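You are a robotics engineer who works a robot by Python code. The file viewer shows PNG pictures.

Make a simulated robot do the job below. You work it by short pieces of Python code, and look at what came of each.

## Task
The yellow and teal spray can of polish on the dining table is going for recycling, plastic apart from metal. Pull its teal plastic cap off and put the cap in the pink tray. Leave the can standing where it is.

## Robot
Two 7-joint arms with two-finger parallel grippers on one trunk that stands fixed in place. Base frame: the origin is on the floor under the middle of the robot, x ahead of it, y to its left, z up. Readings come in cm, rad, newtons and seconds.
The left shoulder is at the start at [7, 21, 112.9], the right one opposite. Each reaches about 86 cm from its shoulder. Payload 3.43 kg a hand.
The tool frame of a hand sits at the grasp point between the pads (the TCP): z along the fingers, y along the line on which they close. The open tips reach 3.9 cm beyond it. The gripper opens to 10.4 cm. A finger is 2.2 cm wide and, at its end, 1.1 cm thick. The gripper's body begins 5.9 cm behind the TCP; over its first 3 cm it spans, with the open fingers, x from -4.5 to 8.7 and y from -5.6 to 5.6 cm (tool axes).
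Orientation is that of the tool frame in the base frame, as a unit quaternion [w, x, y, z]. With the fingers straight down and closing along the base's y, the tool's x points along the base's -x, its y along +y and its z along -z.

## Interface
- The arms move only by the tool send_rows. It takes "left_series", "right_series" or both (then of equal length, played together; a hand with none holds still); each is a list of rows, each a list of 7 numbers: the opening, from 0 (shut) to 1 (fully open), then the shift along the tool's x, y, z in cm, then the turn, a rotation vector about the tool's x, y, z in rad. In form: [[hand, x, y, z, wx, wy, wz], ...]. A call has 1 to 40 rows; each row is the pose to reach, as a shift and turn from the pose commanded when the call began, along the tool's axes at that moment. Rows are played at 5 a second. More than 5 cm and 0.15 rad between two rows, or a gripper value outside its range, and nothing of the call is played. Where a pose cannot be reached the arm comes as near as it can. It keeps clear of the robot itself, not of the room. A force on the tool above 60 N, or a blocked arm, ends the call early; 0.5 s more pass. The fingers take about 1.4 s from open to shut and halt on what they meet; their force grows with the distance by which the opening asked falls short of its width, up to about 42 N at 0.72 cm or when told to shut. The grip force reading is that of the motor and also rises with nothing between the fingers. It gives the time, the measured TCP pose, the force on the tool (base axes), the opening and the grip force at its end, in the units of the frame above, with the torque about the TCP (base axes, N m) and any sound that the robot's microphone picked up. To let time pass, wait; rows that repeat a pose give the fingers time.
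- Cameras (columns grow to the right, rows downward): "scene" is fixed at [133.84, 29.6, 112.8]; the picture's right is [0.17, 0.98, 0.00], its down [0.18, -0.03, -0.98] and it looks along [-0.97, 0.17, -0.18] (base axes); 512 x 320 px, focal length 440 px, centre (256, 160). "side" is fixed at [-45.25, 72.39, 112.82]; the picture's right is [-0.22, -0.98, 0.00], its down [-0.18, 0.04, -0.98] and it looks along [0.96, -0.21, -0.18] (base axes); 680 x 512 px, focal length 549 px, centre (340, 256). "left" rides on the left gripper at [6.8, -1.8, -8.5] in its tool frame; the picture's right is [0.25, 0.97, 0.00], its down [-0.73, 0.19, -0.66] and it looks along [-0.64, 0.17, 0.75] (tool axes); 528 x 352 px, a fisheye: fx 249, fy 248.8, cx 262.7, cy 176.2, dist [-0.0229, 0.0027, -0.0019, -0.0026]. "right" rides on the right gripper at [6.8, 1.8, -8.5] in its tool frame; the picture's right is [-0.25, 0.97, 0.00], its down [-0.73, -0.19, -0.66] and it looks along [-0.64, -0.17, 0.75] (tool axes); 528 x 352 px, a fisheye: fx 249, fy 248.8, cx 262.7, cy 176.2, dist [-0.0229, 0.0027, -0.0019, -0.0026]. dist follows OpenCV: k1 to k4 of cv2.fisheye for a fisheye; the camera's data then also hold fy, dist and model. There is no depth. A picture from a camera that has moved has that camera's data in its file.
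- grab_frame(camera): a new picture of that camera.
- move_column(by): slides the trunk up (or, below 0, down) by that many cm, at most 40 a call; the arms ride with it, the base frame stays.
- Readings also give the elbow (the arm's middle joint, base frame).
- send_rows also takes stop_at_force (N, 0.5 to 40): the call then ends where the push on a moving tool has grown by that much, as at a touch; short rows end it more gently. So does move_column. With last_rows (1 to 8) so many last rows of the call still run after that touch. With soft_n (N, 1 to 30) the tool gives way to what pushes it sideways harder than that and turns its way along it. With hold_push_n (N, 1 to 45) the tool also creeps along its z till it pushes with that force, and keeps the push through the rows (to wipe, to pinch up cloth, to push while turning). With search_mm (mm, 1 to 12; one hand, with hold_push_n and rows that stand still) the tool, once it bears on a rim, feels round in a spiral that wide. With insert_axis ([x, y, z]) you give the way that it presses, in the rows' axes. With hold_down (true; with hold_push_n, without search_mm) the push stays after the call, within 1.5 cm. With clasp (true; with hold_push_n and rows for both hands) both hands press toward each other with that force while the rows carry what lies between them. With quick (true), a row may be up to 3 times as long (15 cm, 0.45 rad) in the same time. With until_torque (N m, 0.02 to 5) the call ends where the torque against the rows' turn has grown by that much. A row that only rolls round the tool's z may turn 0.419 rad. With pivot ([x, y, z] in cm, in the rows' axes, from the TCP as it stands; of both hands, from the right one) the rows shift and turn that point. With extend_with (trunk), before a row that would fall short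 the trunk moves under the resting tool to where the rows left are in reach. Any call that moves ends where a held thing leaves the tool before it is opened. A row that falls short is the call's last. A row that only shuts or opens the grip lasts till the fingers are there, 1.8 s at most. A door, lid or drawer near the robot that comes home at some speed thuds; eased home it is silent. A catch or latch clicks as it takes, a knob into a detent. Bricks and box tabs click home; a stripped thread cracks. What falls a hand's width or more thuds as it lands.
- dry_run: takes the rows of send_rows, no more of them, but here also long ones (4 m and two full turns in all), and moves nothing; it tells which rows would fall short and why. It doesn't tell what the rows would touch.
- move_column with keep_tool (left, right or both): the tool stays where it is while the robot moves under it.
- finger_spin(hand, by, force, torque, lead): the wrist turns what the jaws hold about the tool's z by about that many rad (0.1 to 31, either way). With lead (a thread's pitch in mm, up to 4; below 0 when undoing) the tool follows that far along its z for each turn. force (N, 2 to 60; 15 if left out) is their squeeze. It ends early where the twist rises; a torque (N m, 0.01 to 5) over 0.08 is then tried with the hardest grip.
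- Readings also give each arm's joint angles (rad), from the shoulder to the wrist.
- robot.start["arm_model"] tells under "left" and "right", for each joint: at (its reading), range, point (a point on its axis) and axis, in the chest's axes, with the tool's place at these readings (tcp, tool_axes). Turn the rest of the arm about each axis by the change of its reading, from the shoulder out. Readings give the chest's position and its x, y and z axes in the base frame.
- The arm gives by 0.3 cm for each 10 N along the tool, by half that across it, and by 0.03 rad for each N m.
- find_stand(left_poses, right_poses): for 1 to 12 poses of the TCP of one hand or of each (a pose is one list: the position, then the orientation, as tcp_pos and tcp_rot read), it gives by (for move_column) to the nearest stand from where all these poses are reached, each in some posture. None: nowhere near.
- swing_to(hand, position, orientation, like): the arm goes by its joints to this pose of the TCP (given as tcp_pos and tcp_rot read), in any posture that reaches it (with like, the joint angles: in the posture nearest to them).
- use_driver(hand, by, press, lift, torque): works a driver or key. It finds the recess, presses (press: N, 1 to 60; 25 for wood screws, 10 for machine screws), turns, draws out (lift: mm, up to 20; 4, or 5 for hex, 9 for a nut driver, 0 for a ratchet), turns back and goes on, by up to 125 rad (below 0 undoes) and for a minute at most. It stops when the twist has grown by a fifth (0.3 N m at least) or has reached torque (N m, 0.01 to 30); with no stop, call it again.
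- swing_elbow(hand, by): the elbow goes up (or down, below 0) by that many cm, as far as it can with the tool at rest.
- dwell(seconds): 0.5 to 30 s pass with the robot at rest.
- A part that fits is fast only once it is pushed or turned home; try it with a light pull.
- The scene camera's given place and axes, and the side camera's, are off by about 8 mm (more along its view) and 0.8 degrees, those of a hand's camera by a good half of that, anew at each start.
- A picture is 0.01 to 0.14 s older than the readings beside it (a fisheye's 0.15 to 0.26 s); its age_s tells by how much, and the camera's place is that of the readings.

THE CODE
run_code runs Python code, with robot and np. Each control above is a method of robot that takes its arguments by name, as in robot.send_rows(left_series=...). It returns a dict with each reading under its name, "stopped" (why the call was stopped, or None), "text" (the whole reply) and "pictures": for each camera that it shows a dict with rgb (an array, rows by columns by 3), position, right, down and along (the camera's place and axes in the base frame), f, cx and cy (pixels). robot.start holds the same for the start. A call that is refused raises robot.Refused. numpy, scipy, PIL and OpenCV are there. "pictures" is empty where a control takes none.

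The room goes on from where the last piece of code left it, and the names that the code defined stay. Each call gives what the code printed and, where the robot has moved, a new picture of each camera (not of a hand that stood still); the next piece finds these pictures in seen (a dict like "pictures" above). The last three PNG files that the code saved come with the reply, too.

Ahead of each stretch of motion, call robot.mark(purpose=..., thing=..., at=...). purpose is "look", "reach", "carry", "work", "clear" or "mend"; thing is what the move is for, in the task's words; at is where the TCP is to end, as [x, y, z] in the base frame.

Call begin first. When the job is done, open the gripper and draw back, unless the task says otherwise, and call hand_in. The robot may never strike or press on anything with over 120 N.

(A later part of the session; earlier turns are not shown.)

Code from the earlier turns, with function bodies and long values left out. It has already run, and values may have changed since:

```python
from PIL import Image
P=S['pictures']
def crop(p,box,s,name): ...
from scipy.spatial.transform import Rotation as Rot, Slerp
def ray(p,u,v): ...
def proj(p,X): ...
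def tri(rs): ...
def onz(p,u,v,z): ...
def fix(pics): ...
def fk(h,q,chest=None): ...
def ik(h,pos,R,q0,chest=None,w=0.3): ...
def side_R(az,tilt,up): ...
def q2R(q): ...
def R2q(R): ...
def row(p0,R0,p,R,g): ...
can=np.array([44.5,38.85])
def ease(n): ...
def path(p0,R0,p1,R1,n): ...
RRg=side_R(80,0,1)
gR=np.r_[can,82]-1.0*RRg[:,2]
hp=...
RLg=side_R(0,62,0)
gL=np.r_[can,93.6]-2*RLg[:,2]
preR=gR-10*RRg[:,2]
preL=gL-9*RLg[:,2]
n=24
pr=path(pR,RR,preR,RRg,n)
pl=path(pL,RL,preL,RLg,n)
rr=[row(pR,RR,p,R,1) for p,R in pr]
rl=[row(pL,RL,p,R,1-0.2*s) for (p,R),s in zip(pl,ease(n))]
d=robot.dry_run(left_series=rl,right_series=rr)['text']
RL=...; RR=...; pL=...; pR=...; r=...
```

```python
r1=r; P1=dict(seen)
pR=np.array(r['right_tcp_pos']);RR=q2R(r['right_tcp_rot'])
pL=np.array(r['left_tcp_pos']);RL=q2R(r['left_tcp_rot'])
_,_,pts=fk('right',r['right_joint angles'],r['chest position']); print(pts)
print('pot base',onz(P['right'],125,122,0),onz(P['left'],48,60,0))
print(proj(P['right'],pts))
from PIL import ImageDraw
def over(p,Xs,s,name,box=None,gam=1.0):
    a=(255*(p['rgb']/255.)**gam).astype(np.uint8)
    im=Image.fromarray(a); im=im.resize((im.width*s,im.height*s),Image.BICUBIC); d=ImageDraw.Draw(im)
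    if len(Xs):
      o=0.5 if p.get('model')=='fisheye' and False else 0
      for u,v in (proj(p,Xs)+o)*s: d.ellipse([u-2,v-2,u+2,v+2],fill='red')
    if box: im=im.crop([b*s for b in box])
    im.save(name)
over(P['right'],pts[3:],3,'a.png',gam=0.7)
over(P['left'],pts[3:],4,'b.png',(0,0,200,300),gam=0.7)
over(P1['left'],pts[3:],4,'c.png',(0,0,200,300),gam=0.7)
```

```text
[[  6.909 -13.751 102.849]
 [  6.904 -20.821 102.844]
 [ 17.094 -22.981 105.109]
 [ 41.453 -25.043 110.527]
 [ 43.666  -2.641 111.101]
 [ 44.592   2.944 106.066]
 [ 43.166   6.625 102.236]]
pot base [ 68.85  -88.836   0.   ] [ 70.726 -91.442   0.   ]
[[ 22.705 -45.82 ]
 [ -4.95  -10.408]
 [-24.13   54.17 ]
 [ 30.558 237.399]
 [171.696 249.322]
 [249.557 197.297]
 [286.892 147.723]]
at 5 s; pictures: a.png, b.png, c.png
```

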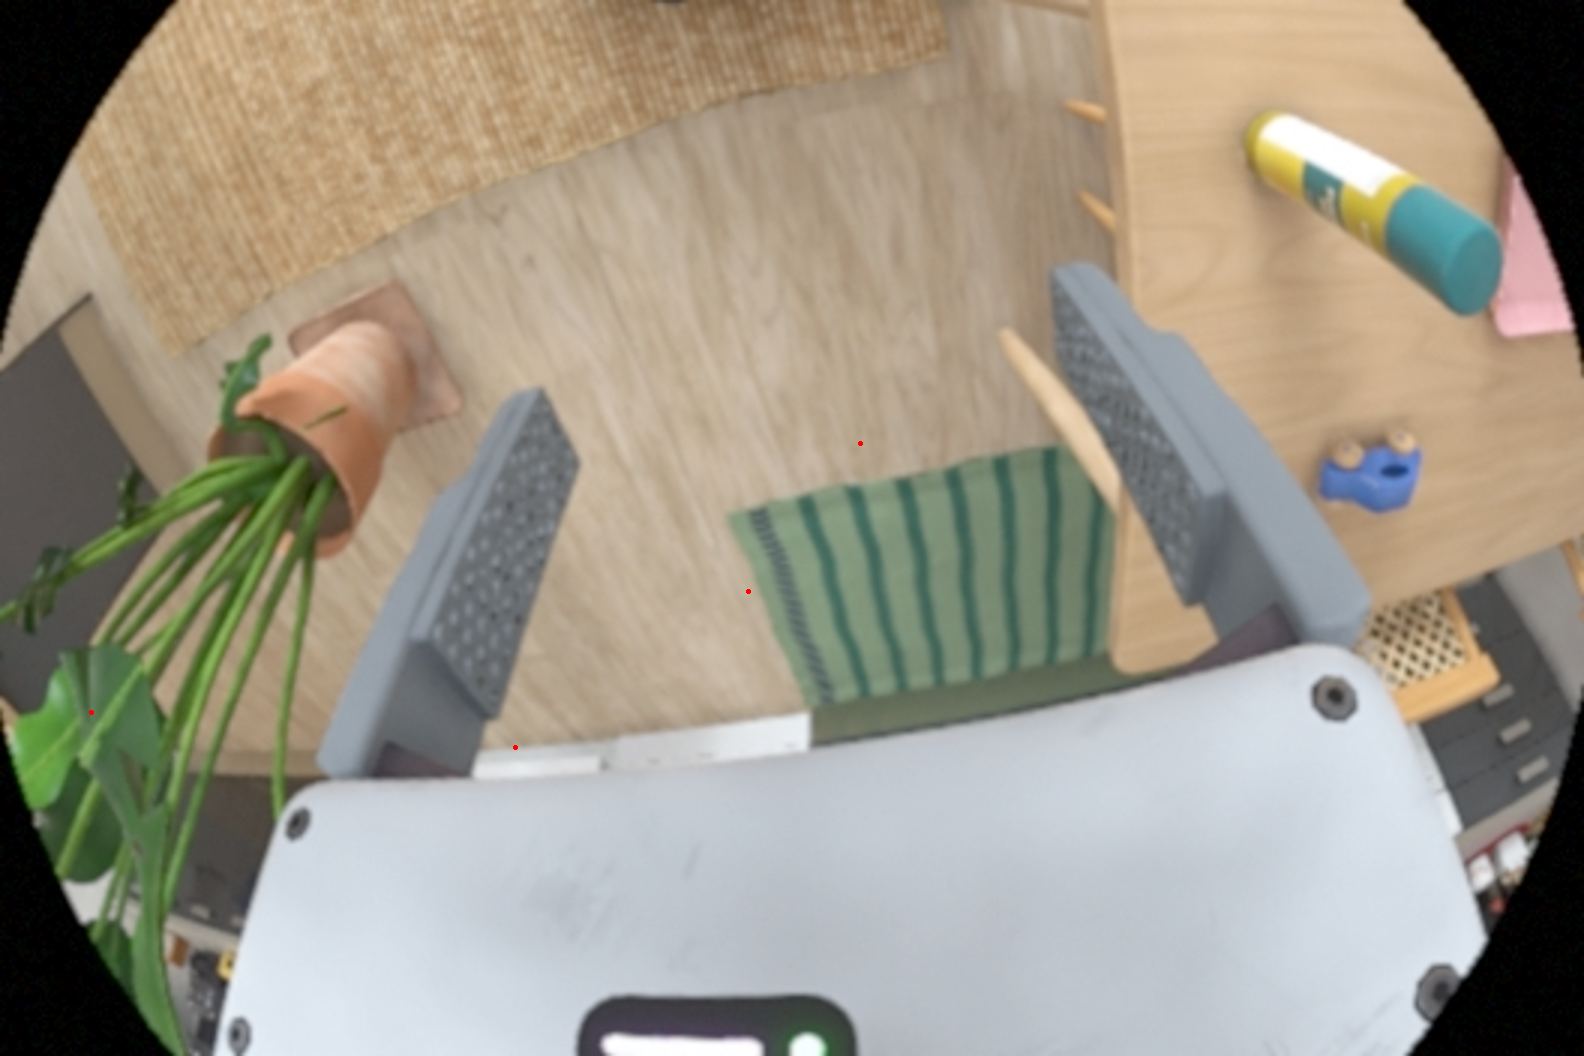

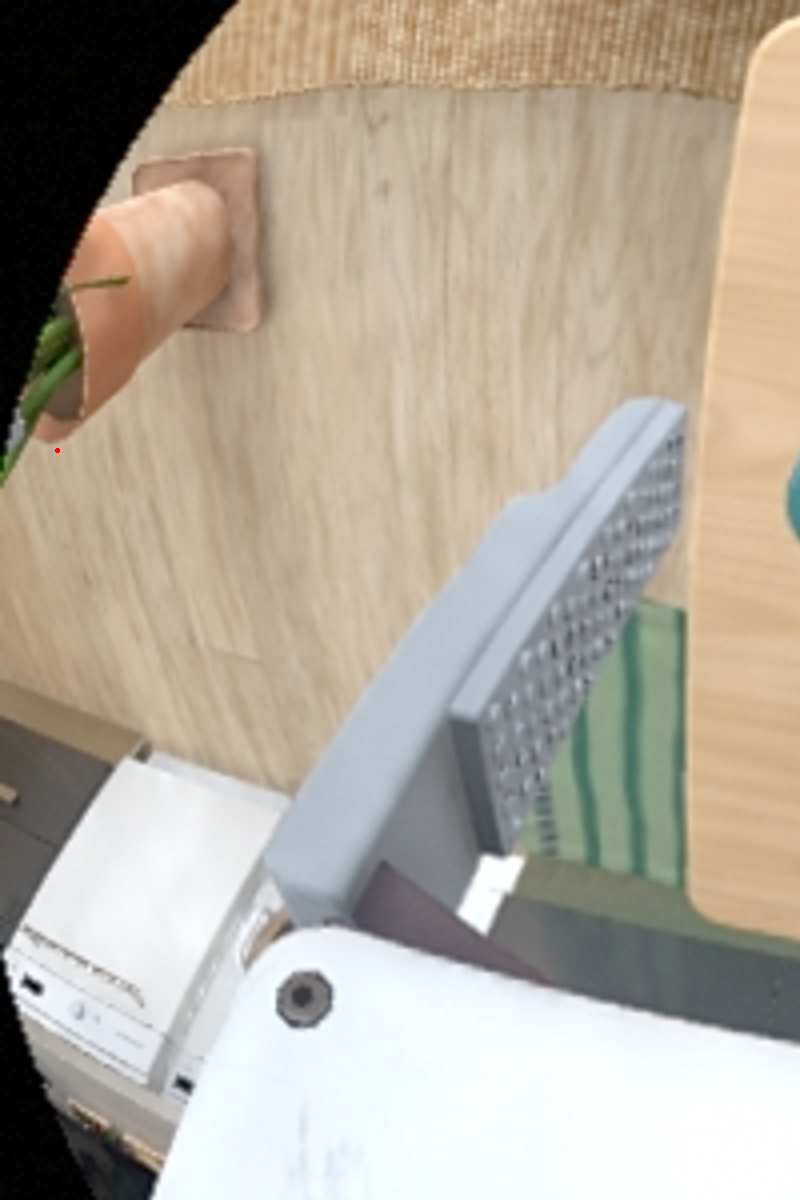

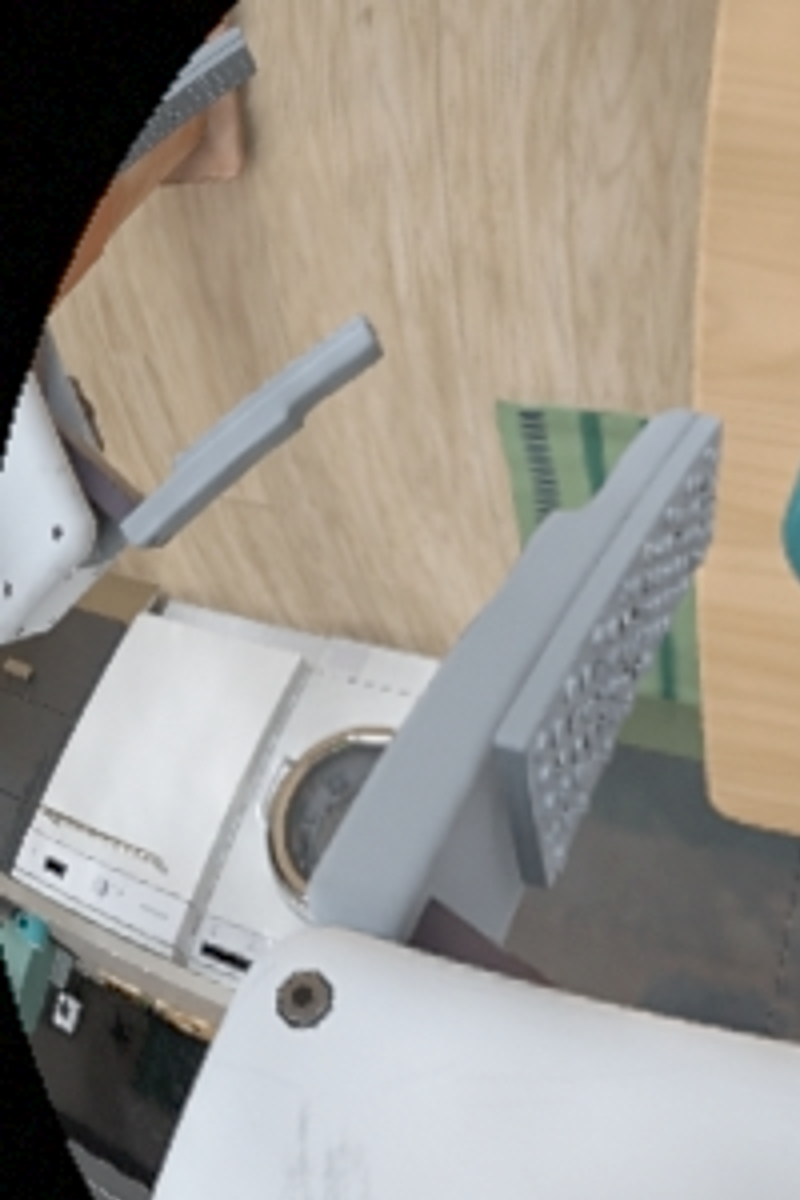

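```python
ch=r1['chest position']
q=np.array([2.482,0.0,-1.768,1.785,-1.127,0.841,-2.822])
print('old path')
for i,(p,R) in enumerate(pr):
    q,e=ik('right',p,R,q,ch); pts=fk('right',q,ch)[2]
    if i%2: print(i+1,pts[3],pts[5])
preR2=gR-6.5*RRg[:,2]
w0=pR-20*RR[:,2]; w1=preR2-20*RRg[:,2]; print(w0,w1)
def bez(cs,s):
    cs=[np.array(c,float) for c in cs]
    while len(cs)>1: cs=[a+(b-a)*s for a,b in zip(cs[:-1],cs[1:])]
    return cs[0]
n=20
sl=Slerp([0,1],Rot.from_matrix([RR,RRg]))
pr2=[]
for s in ease(n):
    w=bez([w0,w0+[-1,11,1],w1+[0.5,0,12],w1],s); R=sl(s**1.3).as_matrix()
    pr2.append((w+20*R[:,2],R))
q=np.array(r1['right_joint angles'])
hp2=np.array([[x,y,z] for x in(-1.1,1.1) for y in(-6.5,-5.2,5.2,6.5) for z in(3.9,)]+[[x,y,z] for x in(-4.5,8.7) for y in(-5.6,5.6) for z in(-5.9,-13)])
for p,R in pr2:
    q,e=ik('right',p,R,q,ch); pts=fk('right',q,ch)[2]; W=p+hp2@R.T
    print(p,'elbow',pts[3],'minz',W[:,2].min().round(1),'can',np.linalg.norm(W[:,:2]-can,axis=1).min().round(1),'maxy',W[:,1].max().round(1),proj(P['right'],pts[3]))
pl2=path(pL,RL,preL,RLg,n)
rr=[row(pR,RR,p,R,1) for p,R in pr2]; rl=[row(pL,RL,p,R,0.8) for p,R in pl2]
print(robot.dry_run(left_series=rl,right_series=rr))
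```

```text
old path
2 [ 29.675 -17.976 130.119] [ 37.743   5.905 121.399]
4 [ 31.728 -18.902 128.352] [ 39.156   5.585 120.167]
6 [ 34.575 -20.367 125.309] [ 41.043   4.997 117.971]
8 [ 37.576 -22.169 120.953] [ 42.928   4.188 114.677]
10 [ 40.096 -23.961 115.452] [ 44.341   3.361 110.288]
12 [ 41.691 -25.349 109.152] [ 44.944   2.828 105.03 ]
14 [ 42.165 -26.008 102.464] [44.632  2.884 99.35 ]
16 [ 41.501 -25.786  95.864] [43.562  3.655 93.813]
18 [ 39.901 -24.767  89.966] [42.085  5.011 88.965]
20 [ 37.889 -23.307  85.412] [40.619  6.582 85.218]
22 [ 36.207 -21.991  82.594] [39.54   7.866 82.835]
24 [ 35.535 -21.444  81.631] [39.133  8.379 81.996]
[ 44.977   3.071 106.417] [39.725 11.768 82.   ]
[39.76 16.69 92.51] elbow [ 41.457 -24.608 110.729] minz 86.7 can 15.1 maxy 23.9 [[ 31.082 238.605]]
[39.702 17.454 92.642] elbow [ 41.534 -24.002 110.663] minz 86.9 can 14.4 maxy 24.6 [[ 33.312 238.504]]
[39.607 18.646 92.83 ] elbow [ 41.649 -23.124 110.455] minz 87.1 can 13.2 maxy 25.8 [[ 37.063 237.669]]
[39.475 20.155 93.01 ] elbow [ 41.791 -22.091 110.036] minz 87.3 can 11.8 maxy 27.2 [[ 42.317 235.533]]
[39.313 21.853 93.108] elbow [ 41.949 -21.019 109.343] minz 87.5 can 10.2 maxy 28.8 [[ 49.007 231.589]]
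[39.136 23.618 93.059] elbow [ 42.113 -20.008 108.329] minz 87.5 can 8.6 maxy 30.5 [[ 56.979 225.477]]
[38.97  25.337 92.816] elbow [ 42.268 -19.133 106.964] minz 87.4 can 7.1 maxy 32.0 [[ 65.942 217.062]]
[38.845 26.921 92.355] elbow [ 42.387 -18.445 105.24 ] minz 87.2 can 5.7 maxy 33.4 [[ 75.454 206.467]]
[38.795 28.304 91.678] elbow [ 42.43  -17.964 103.169] minz 86.8 can 4.6 maxy 34.5 [[ 84.971 194.043]]
[38.85  29.446 90.804] elbow [ 42.349 -17.689 100.794] minz 86.2 can 3.7 maxy 35.3 [[ 93.934 180.303]]
[39.032 30.333 89.773] elbow [ 42.093 -17.595  98.188] minz 85.5 can 3.0 maxy 35.8 [[101.888 165.839]]
[39.352 30.971 88.632] elbow [ 41.626 -17.64   95.455] minz 84.8 can 2.8 maxy 36.1 [[108.561 151.254]]
[39.802 31.385 87.438] elbow [ 40.942 -17.766  92.728] minz 83.3 can 2.9 maxy 36.1 [[113.897 137.12 ]]
[40.361 31.612 86.247] elbow [ 40.079 -17.912  90.148] minz 82.0 can 3.1 maxy 35.9 [[118.025 123.948]]
[40.99  31.696 85.114] elbow [ 39.11  -18.028  87.838] minz 80.7 can 3.7 maxy 35.9 [[121.173 112.153]]
[41.636 31.685 84.093] elbow [ 38.132 -18.084  85.888] minz 79.6 can 4.4 maxy 36.1 [[123.579 102.055]]
[42.241 31.623 83.231] elbow [ 37.243 -18.079  84.347] minz 78.7 can 5.1 maxy 36.3 [[125.412  93.884]]
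[42.741 31.547 82.57 ] elbow [ 36.531 -18.034  83.233] minz 78.1 can 5.7 maxy 36.4 [[126.752  87.822]]
[43.077 31.487 82.148] elbow [ 36.065 -17.985  82.554] minz 77.6 can 6.2 maxy 36.4 [[127.597  84.039]]
[43.198 31.464 82.   ] elbow [ 35.9   -17.963  82.322] minz 77.5 can 6.3 maxy 36.4 [[127.893  82.727]]
{'stopped': None, 'text': 'every row is in reach', 'every row is in reach': '', 'pictures': {}}
at 5 s; pictures: scene, side
```

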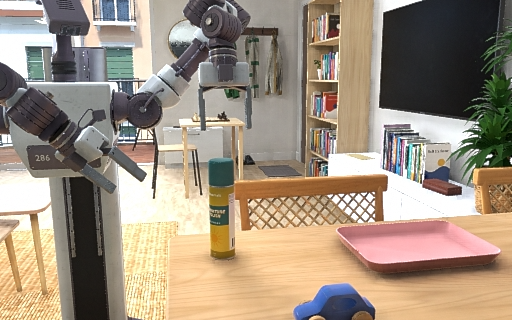

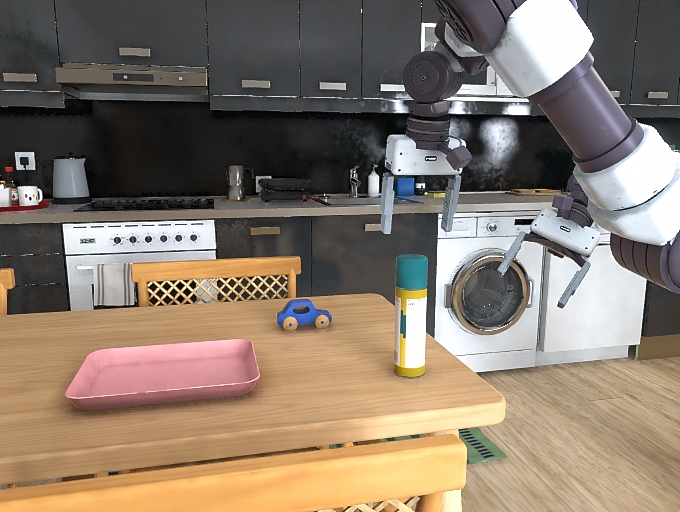

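```python
RRg=side_R(72,0,1); gR=np.r_[can,82]-1.0*RRg[:,2]
preR2=gR-8.5*RRg[:,2]
w1=preR2-20*RRg[:,2]; print(w0,w1)
sl=Slerp([0,1],Rot.from_matrix([RR,RRg]))
pr2=[]
for s in ease(n):
    w=bez([w0,w0+[-3,7,0.5],w1+[3,-1,10],w1],s); R=sl(s**1.1).as_matrix()
    pr2.append((w+20*R[:,2],R))
q=np.array(r1['right_joint angles'])
for p,R in pr2:
    q,e=ik('right',p,R,q,ch); pts=fk('right',q,ch)[2]; W=p+hp2@R.T
    print(p,'elbow',pts[3],'minz',W[:,2].min().round(1),'can',np.linalg.norm(W[:,:2]-can,axis=1).min().round(1),'maxy',W[:,1].max().round(1))
rr=[row(pR,RR,p,R,1) for p,R in pr2]; rl=[row(pL,RL,p,R,0.8) for p,R in pl2]
print(robot.dry_run(left_series=rl+[row(pL,RL,gL,RLg,0.8)],right_series=rr+[row(pR,RR,gR,RRg,1)])['text'])
```

```text
[ 44.977   3.071 106.417] [35.384 10.794 82.   ]
[39.731 16.647 92.536] elbow [ 41.457 -24.71  110.68 ] minz 86.8 can 15.2 maxy 23.8
[39.601 17.292 92.733] elbow [ 41.537 -24.382 110.481] minz 87.0 can 14.6 maxy 24.4
[39.413 18.301 93.002] elbow [ 41.668 -23.898 110.089] minz 87.3 can 13.6 maxy 25.4
[39.193 19.584 93.258] elbow [ 41.839 -23.311 109.46 ] minz 87.6 can 12.5 maxy 26.6
[38.968 21.039 93.414] elbow [ 42.039 -22.672 108.551] minz 87.8 can 11.2 maxy 27.9
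[38.766 22.565 93.392] elbow [ 42.243 -22.031 107.33 ] minz 87.9 can 9.9 maxy 29.2
[38.616 24.071 93.142] elbow [ 42.421 -21.429 105.77 ] minz 87.9 can 8.6 maxy 30.4
[38.54  25.476 92.64 ] elbow [ 42.532 -20.899 103.863] minz 87.6 can 7.5 maxy 31.5
[38.554 26.723 91.89 ] elbow [ 42.524 -20.465 101.619] minz 87.2 can 6.5 maxy 32.4
[38.665 27.771 90.923] elbow [ 42.34  -20.14   99.078] minz 86.5 can 5.9 maxy 33.0
[38.871 28.6   89.789] elbow [ 41.931 -19.921  96.317] minz 85.8 can 5.5 maxy 33.4
[39.162 29.213 88.553] elbow [ 41.27  -19.788  93.454] minz 84.4 can 5.4 maxy 33.5
[39.517 29.624 87.284] elbow [ 40.37  -19.706  90.638] minz 83.0 can 5.4 maxy 33.9
[39.913 29.865 86.05 ] elbow [ 39.292 -19.635  88.018] minz 81.6 can 5.6 maxy 34.5
[40.32  29.971 84.911] elbow [ 38.132 -19.545  85.716] minz 80.4 can 6.0 maxy 35.0
[40.71  29.984 83.918] elbow [ 37.    -19.426  83.806] minz 79.4 can 6.4 maxy 35.3
[41.054 29.943 83.107] elbow [ 35.998 -19.289  82.318] minz 78.6 can 6.9 maxy 35.4
[41.325 29.884 82.504] elbow [ 35.21  -19.159  81.255] minz 78.0 can 7.3 maxy 35.5
[41.502 29.834 82.13 ] elbow [ 34.701 -19.064  80.611] minz 77.6 can 7.5 maxy 35.5
[41.564 29.815 82.   ] elbow [ 34.522 -19.028  80.391] minz 77.5 can 7.6 maxy 35.5
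every row is in reach
at 5 s; pictures: scene, side
```

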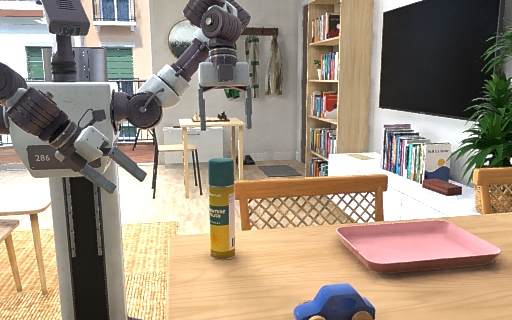

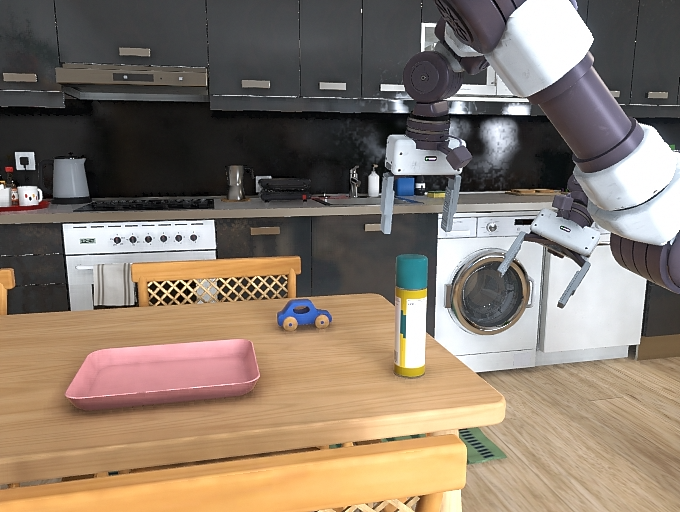

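```python
n=24
pr2=[]
for s in ease(n):
    w=bez([w0,w0+[-3.5,7,2.5],w1+[3,-1,10],w1],s); R=sl(s**1.1).as_matrix()
    pr2.append((w+20*R[:,2],R))
print(min(np.linalg.norm((p+hp2@R.T)[:,:2]-can,axis=1).min() for p,R in pr2))
pl2=path(pL,RL,preL,RLg,n)
rr=[row(pR,RR,p,R,1) for p,R in pr2]; rl=[row(pL,RL,p,R,0.8) for p,R in pl2]
d=robot.dry_run(left_series=rl,right_series=rr)['text'];print(d)
if d.startswith('every'):
    robot.mark(purpose="reach",thing="spray can of polish",at=[float(v) for v in preR2])
    r=robot.send_rows(left_series=rl,right_series=rr); print(r['text'])
print(preR2,preL)
```

```text
5.35285488052619
every row is in reach
t: 10.7
left_tcp_pos: [39.4, 38.67, 103.13]
left_tcp_rot: [0.241, 0.001, 0.971, -0.001]
left_ft_force: [-0.5, 0.3, -0.3]
left_moment: [0.01, 0.01, 0.01]
left_grip_width: 8.29
left_grasp_force: 0.0
left_joint angles: [0.213, 2.232, 0.218, 2.257, -1.056, 0.403, 2.531]
left_elbow: [5.33, 48.39, 125.4]
right_tcp_pos: [41.66, 29.53, 81.94]
right_tcp_rot: [-0.412, 0.573, 0.417, 0.573]
right_ft_force: [-0.2, 0.6, -0.1]
right_moment: [-0.02, -0.01, 0.01]
right_grip_width: 10.39
right_grasp_force: 0.0
right_joint angles: [0.869, 0.04, -1.557, 1.73, 0.202, -0.358, -2.33]
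right_elbow: [34.06, -19.39, 79.65]
left joints allow a turn about the tool's z of: [5.411, -0.349]
right joints allow a turn about the tool's z of: [2.793, -1.222]
the right forearm leant on something, up to 13 N
trunk travel left (down, up): [-52.3, 41.7]
chest position: [0.28, 0.2, 103.33]
chest axes: [[1.0, 0.0, -0.0026], [0.0, 1.0, -0.0021], [0.0026, 0.0021, 1.0]]
stops so far: 1
[41.564 29.815 82.   ] [ 39.336  38.85  103.312]
at 11 s; pictures: scene, right, left, side
```

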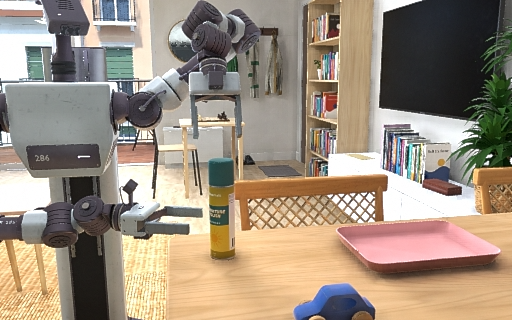

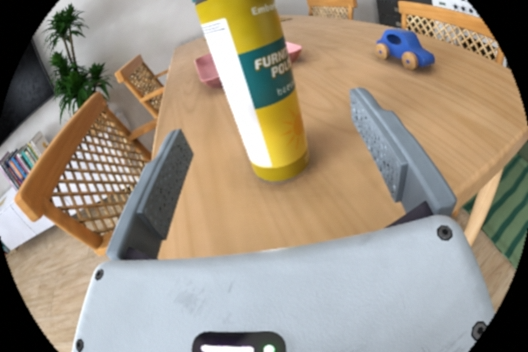

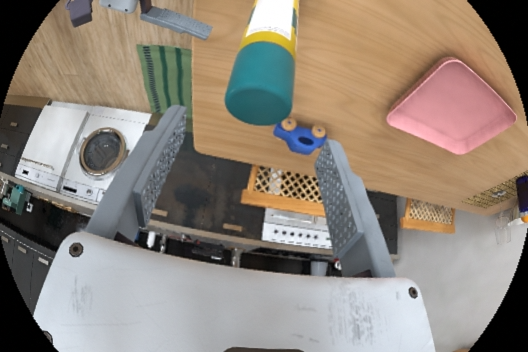

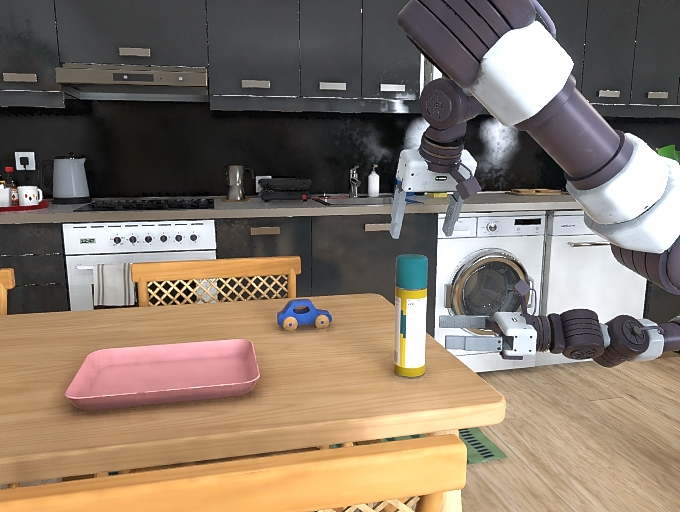

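```python
r2=r; P2=dict(seen)
def circ(c,z,rad,n=40):
    a=np.linspace(0,2*np.pi,n,endpoint=False); return np.c_[c[0]+rad*np.cos(a),c[1]+rad*np.sin(a),np.full(n,z)]
M=np.vstack([circ(can,z,2.65) for z in (74.4,82,90.4,95.6)])
def tips(r,h):
    p=np.array(r[h+'_tcp_pos']);R=q2R(r[h+'_tcp_rot']);w=r[h+'_grip_width']/2
    return p+np.array([[x,y,3.9] for x in(-1.1,1.1) for y in (-w,w)])@R.T
over(P2['right'],np.vstack([M,tips(r,'right')]),4,'a.png',(140,0,420,220))
over(P2['left'],np.vstack([M,tips(r,'left'),tips(r,'right')]),4,'b.png',(130,0,380,200))
over(fix(P2)['side'],np.vstack([M,tips(r,'left'),tips(r,'right')]),5,'c.png',(360,170,560,400))
```

```text
at 11 s; pictures: a.png, b.png, c.png
```

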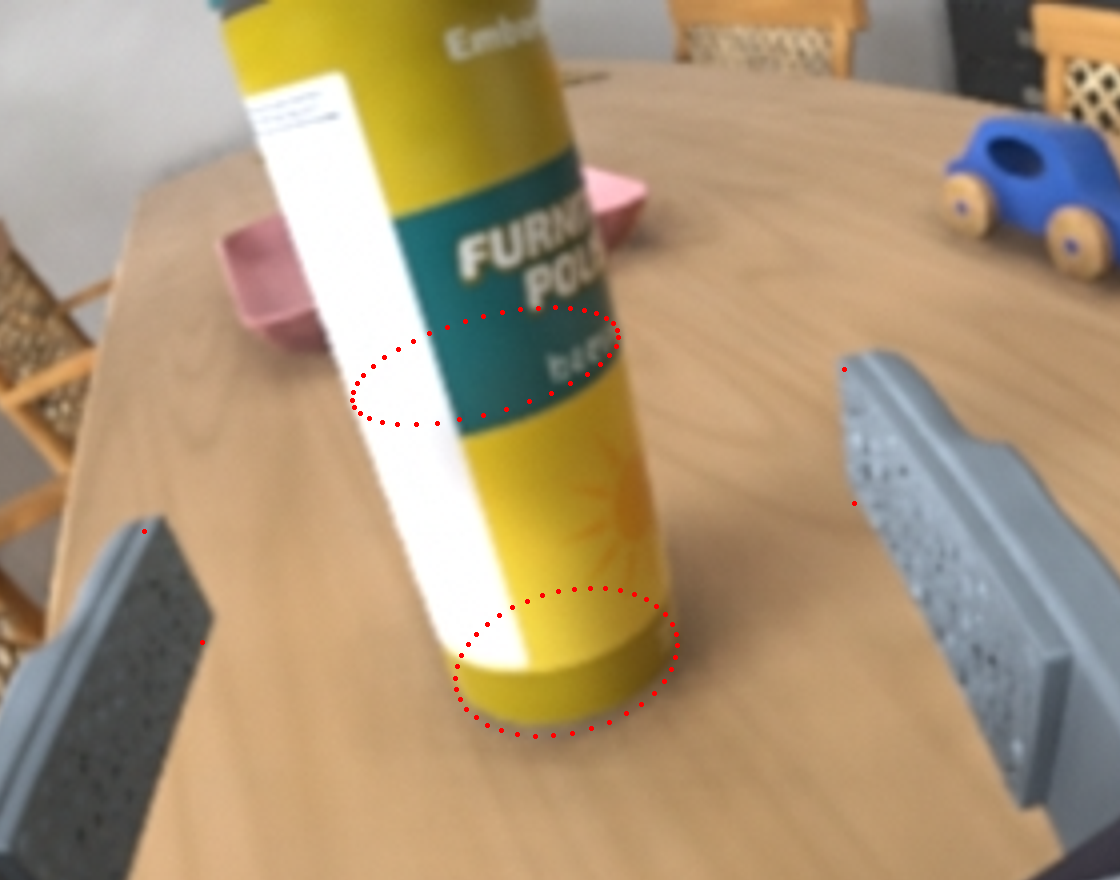

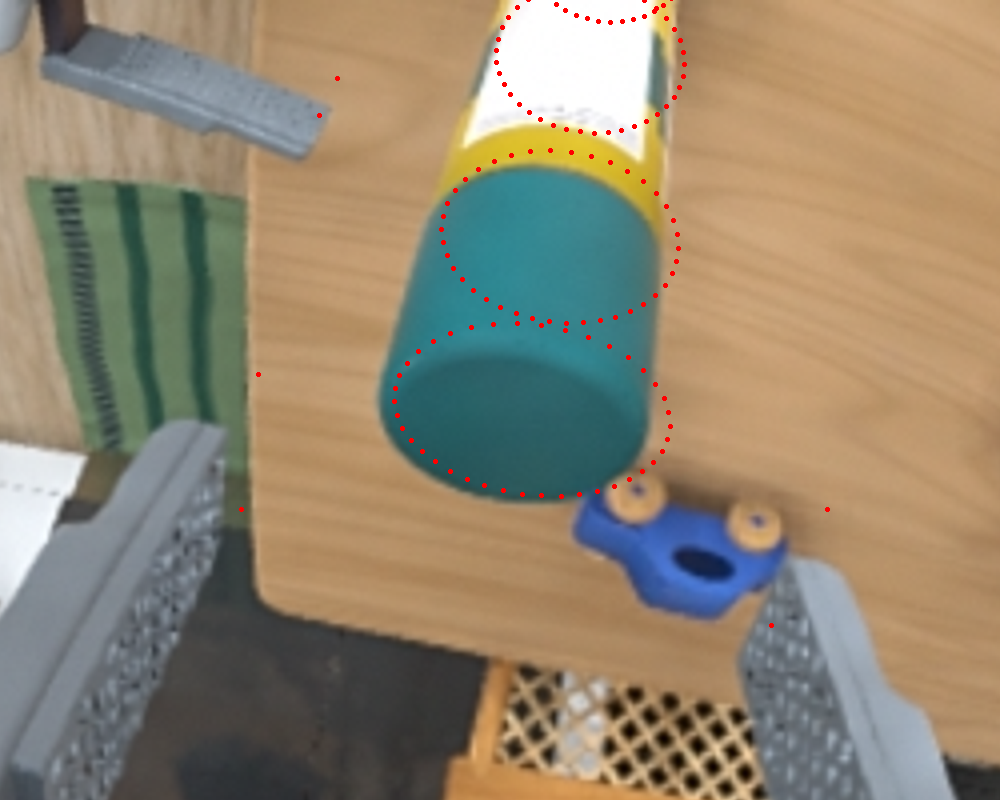

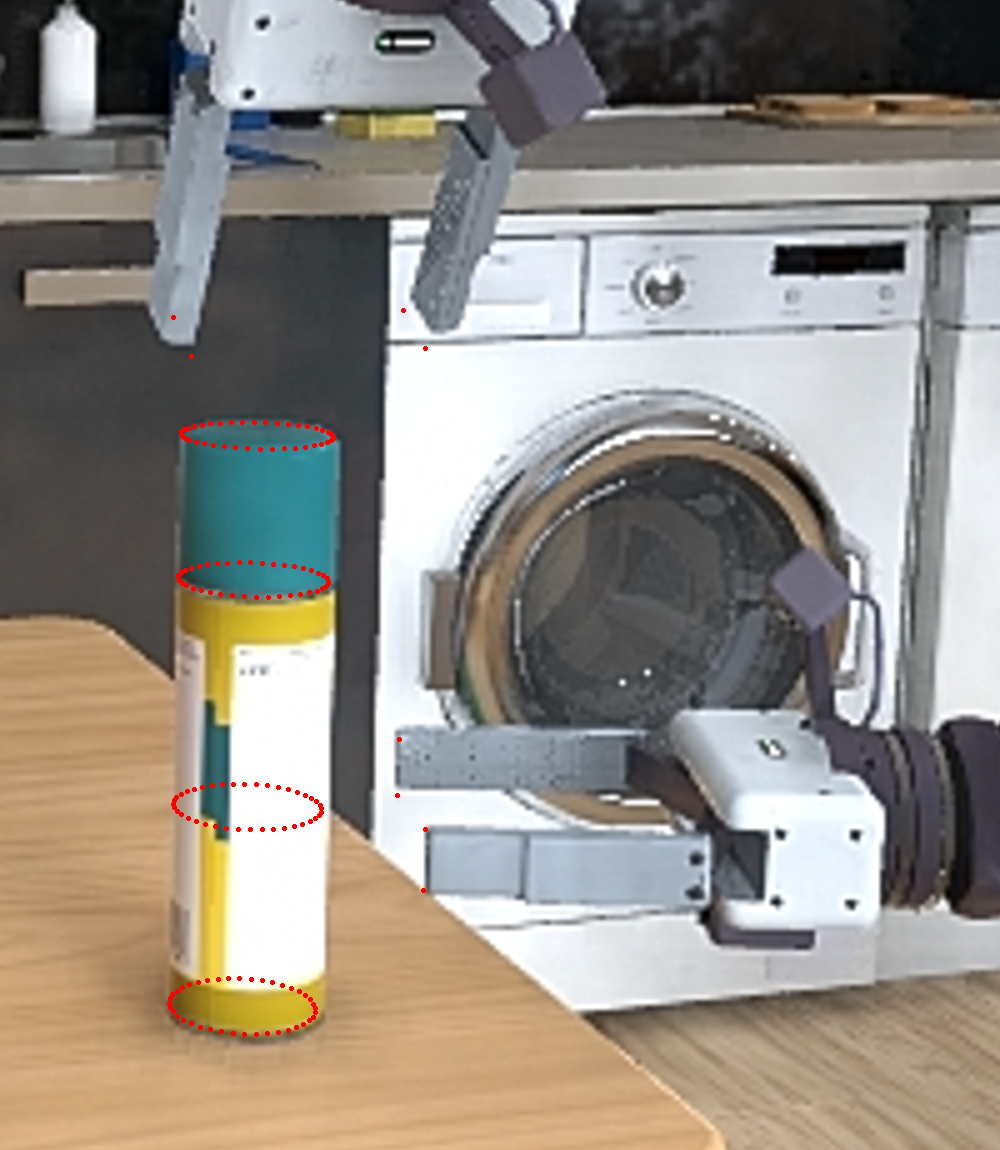

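```python
def cur(r):
    return np.array(r['left_tcp_pos']),q2R(r['left_tcp_rot']),np.array(r['right_tcp_pos']),q2R(r['right_tcp_rot'])
pL,RL,pR,RR=cur(r)
can=np.array([44.38,38.85])
gR=np.r_[can,82]-0.8*RRg[:,2]; gL=np.r_[can,93.4]-2*RLg[:,2]
n=10
pr=path(pR,RR,gR,RRg,n); pl=path(pL,RL,gL,RLg,n+6)
rr=[row(pR,RR,p,R,g) for (p,R),g in zip(pr,[1]*7+[0.95,0.87,0.78])]+[row(pR,RR,gR,RRg,g) for g in (0.68,0.6,0.54,0.49,0.44,0.4,0.4,0.4)]
rl=[row(pL,RL,p,R,0.8) for p,R in pl]; rl+=[rl[-1]]*2
robot.mark(purpose="reach",thing="spray can of polish",at=[float(v) for v in gR])
r=robot.send_rows(left_series=rl,right_series=rr); print(r['text']); print(gL,gR)
P3={k:robot.grab_frame(camera=k)['pictures'][k] for k in ('side','scene')}
over(fix(P3)['side'],np.vstack([M,tips(r,'left')]),5,'a.png',(340,190,520,400))
over(fix(P3)['scene'],np.vstack([M,tips(r,'left')]),6,'b.png',(140,100,280,270))
```

```text
t: 14.5
left_tcp_pos: [43.43, 38.84, 95.27]
left_tcp_rot: [0.24, 0.001, 0.971, -0.001]
left_ft_force: [0.4, -0.1, 0.5]
left_mean force: [-0.05, 0.25, 0.07]
left_moment: [0.01, -0.01, 0.01]
left_grip_width: 8.29
left_grasp_force: 0.0
left_joint angles: [-0.049, 2.164, 0.206, 2.262, -0.944, 0.143, 2.531]
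left_elbow: [11.12, 50.2, 122.73]
right_tcp_pos: [44.05, 38.23, 82.11]
right_tcp_rot: [-0.416, 0.572, 0.415, 0.572]
right_ft_force: [0.6, -0.2, 1.4]
right_mean force: [0.36, 0.11, 0.58]
right_moment: [-0.04, -0.07, 0.02]
right_grip_width: 5.68
right_grasp_force: 40.2
right_joint angles: [0.897, -0.206, -1.532, 1.367, 0.168, -0.239, -2.276]
right_elbow: [33.83, -10.75, 81.72]
left joints allow a turn about the tool's z of: [5.411, -0.349]
right joints allow a turn about the tool's z of: [1.047, -1.571]
trunk travel left (down, up): [-52.3, 41.7]
chest position: [0.38, 0.35, 103.35]
chest axes: [[1.0, 0.0, -0.0029], [0.0, 1.0, -0.0026], [0.0029, 0.0026, 1.0]]
stops so far: 1
[43.441 38.85  95.166] [44.133 38.089 82.   ]
at 15 s; pictures: scene, right, left, side, a.png, b.png
```

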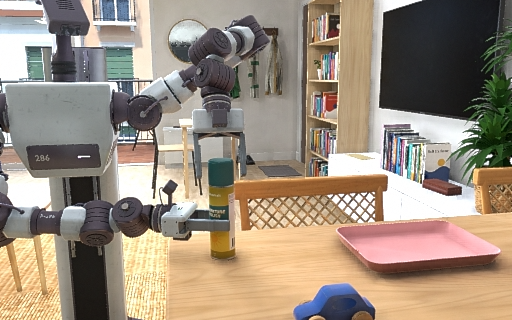

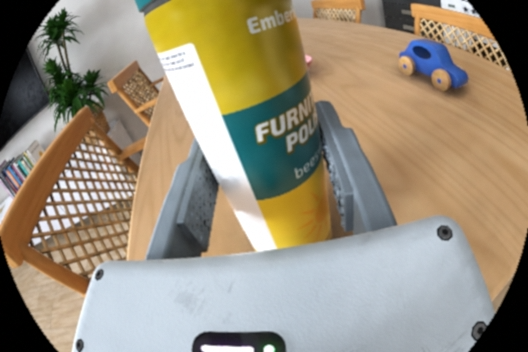

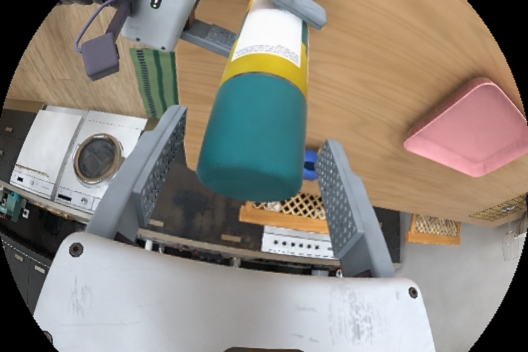

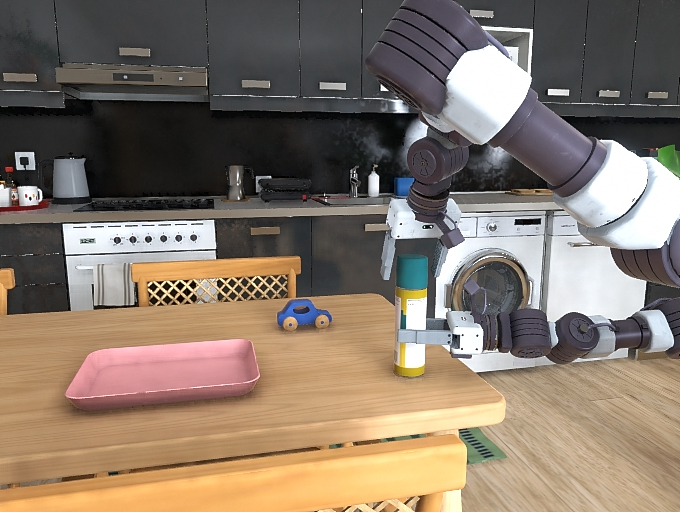

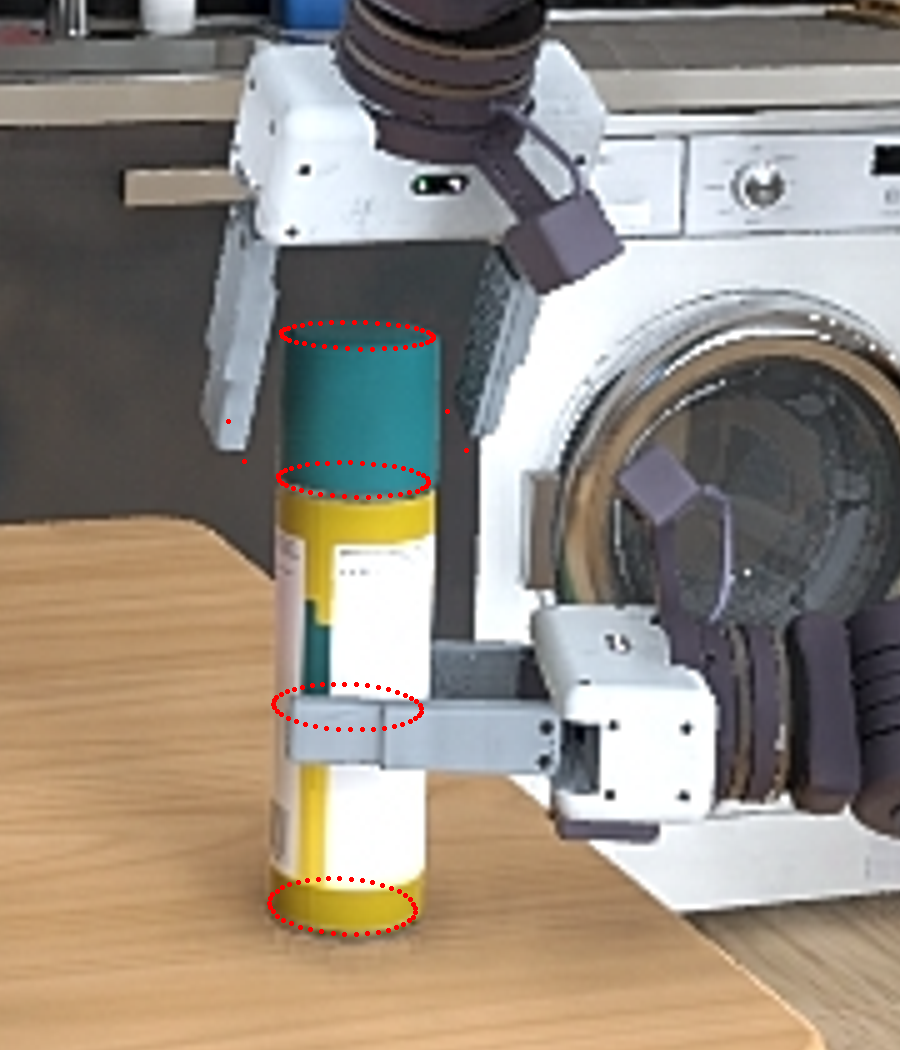

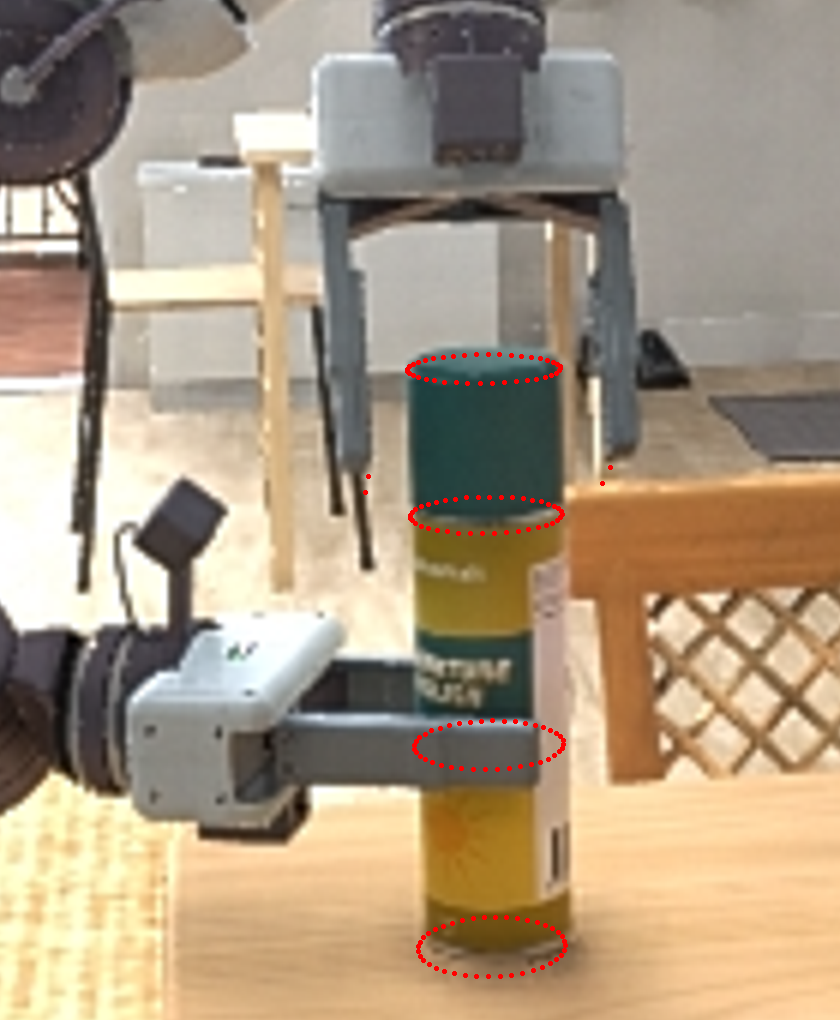

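```python
pL,RL,pR,RR=cur(r)
g1=pL+[0,0,-0.4]
robot.mark(purpose="reach",thing="teal plastic cap",at=[float(v) for v in g1])
rl=[row(pL,RL,pL+[0,0,dz],RL,g) for dz,g in zip((-0.2,-0.4,-0.4,-0.4,-0.4,-0.4),(0.7,0.62,0.55,0.49,0.43,0.4))]
r=robot.send_rows(left_series=rl); print(r['text'])
if r['stopped'] is None and 5.0<r['left_grip_width']<6.2 and np.linalg.norm(r['left_ft_force'])<15:
    pL,RL,pR,RR=cur(r); grip_pose=(pL.copy(),RL.copy())
    robot.mark(purpose="work",thing="teal plastic cap",at=[float(v) for v in pL+[0,0,7]])
    zs=[0.15,0.35,0.6,0.85,1.1,1.35,1.6,1.9,2.2,2.6,3.1,3.8,4.6,5.5,6.3,6.8,7]
    r=robot.send_rows(left_series=[row(pL,RL,pL+[0,0,z],RL,0.4) for z in zs]); print(r['text'])
P4={k:robot.grab_frame(camera=k)['pictures'][k] for k in ('side','scene')}
over(fix(P4)['side'],M,5,'a.png',(340,160,520,400))
over(fix(P4)['scene'],M,6,'b.png',(140,80,280,270))
```

```text
t: 16.5
left_tcp_pos: [43.38, 38.91, 94.87]
left_tcp_rot: [0.243, 0.0, 0.97, 0.0]
left_ft_force: [1.8, 0.0, 2.0]
left_mean force: [0.33, 0.3, 1.05]
left_moment: [0.0, -0.05, 0.02]
left_grip_width: 5.66
left_grasp_force: 40.2
left_joint angles: [-0.051, 2.155, 0.201, 2.271, -0.942, 0.126, 2.531]
left_elbow: [10.98, 50.13, 123.04]
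right_tcp_pos: [44.02, 38.24, 82.11]
right_tcp_rot: [-0.417, 0.571, 0.415, 0.572]
right_ft_force: [0.9, 0.7, 3.1]
right_mean force: [0.41, 0.26, 2.77]
right_moment: [-0.07, -0.11, 0.0]
right_grip_width: 5.68
right_grasp_force: 40.1
right_joint angles: [0.899, -0.206, -1.532, 1.367, 0.168, -0.239, -2.278]
right_elbow: [33.84, -10.59, 81.49]
left joints allow a turn about the tool's z of: [5.411, -0.349]
trunk travel left (down, up): [-52.3, 41.7]
chest position: [0.36, 0.33, 103.35]
chest axes: [[1.0, 0.0, -0.0027], [0.0, 1.0, -0.0024], [0.0027, 0.0024, 1.0]]
stops so far: 1
t: 20.2
left_tcp_pos: [43.32, 38.84, 102.0]
left_tcp_rot: [0.243, 0.0, 0.97, 0.0]
left_ft_force: [0.1, 0.0, 0.6]
left_moment: [-0.01, 0.03, 0.0]
left_grip_width: 5.66
left_grasp_force: 40.5
left_joint angles: [0.044, 2.251, 0.257, 2.162, -0.99, 0.342, 2.508]
left_elbow: [9.05, 48.36, 125.68]
right_tcp_pos: [43.87, 38.14, 82.12]
right_tcp_rot: [-0.418, 0.572, 0.415, 0.571]
right_ft_force: [-0.9, -0.8, 2.1]
right_moment: [-0.12, 0.01, -0.01]
right_grip_width: 5.68
right_grasp_force: 40.3
right_joint angles: [0.897, -0.206, -1.532, 1.367, 0.168, -0.241, -2.276]
right_elbow: [33.87, -10.58, 81.32]
left joints allow a turn about the tool's z of: [5.585, -0.524]
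trunk travel left (down, up): [-52.3, 41.7]
chest position: [0.34, 0.32, 103.35]
chest axes: [[1.0, 0.0, -0.0025], [0.0, 1.0, -0.0024], [0.0025, 0.0024, 1.0]]
heard: pop
stops so far: 1
at 20 s; pictures: scene, right, left, side, a.png, b.png
```

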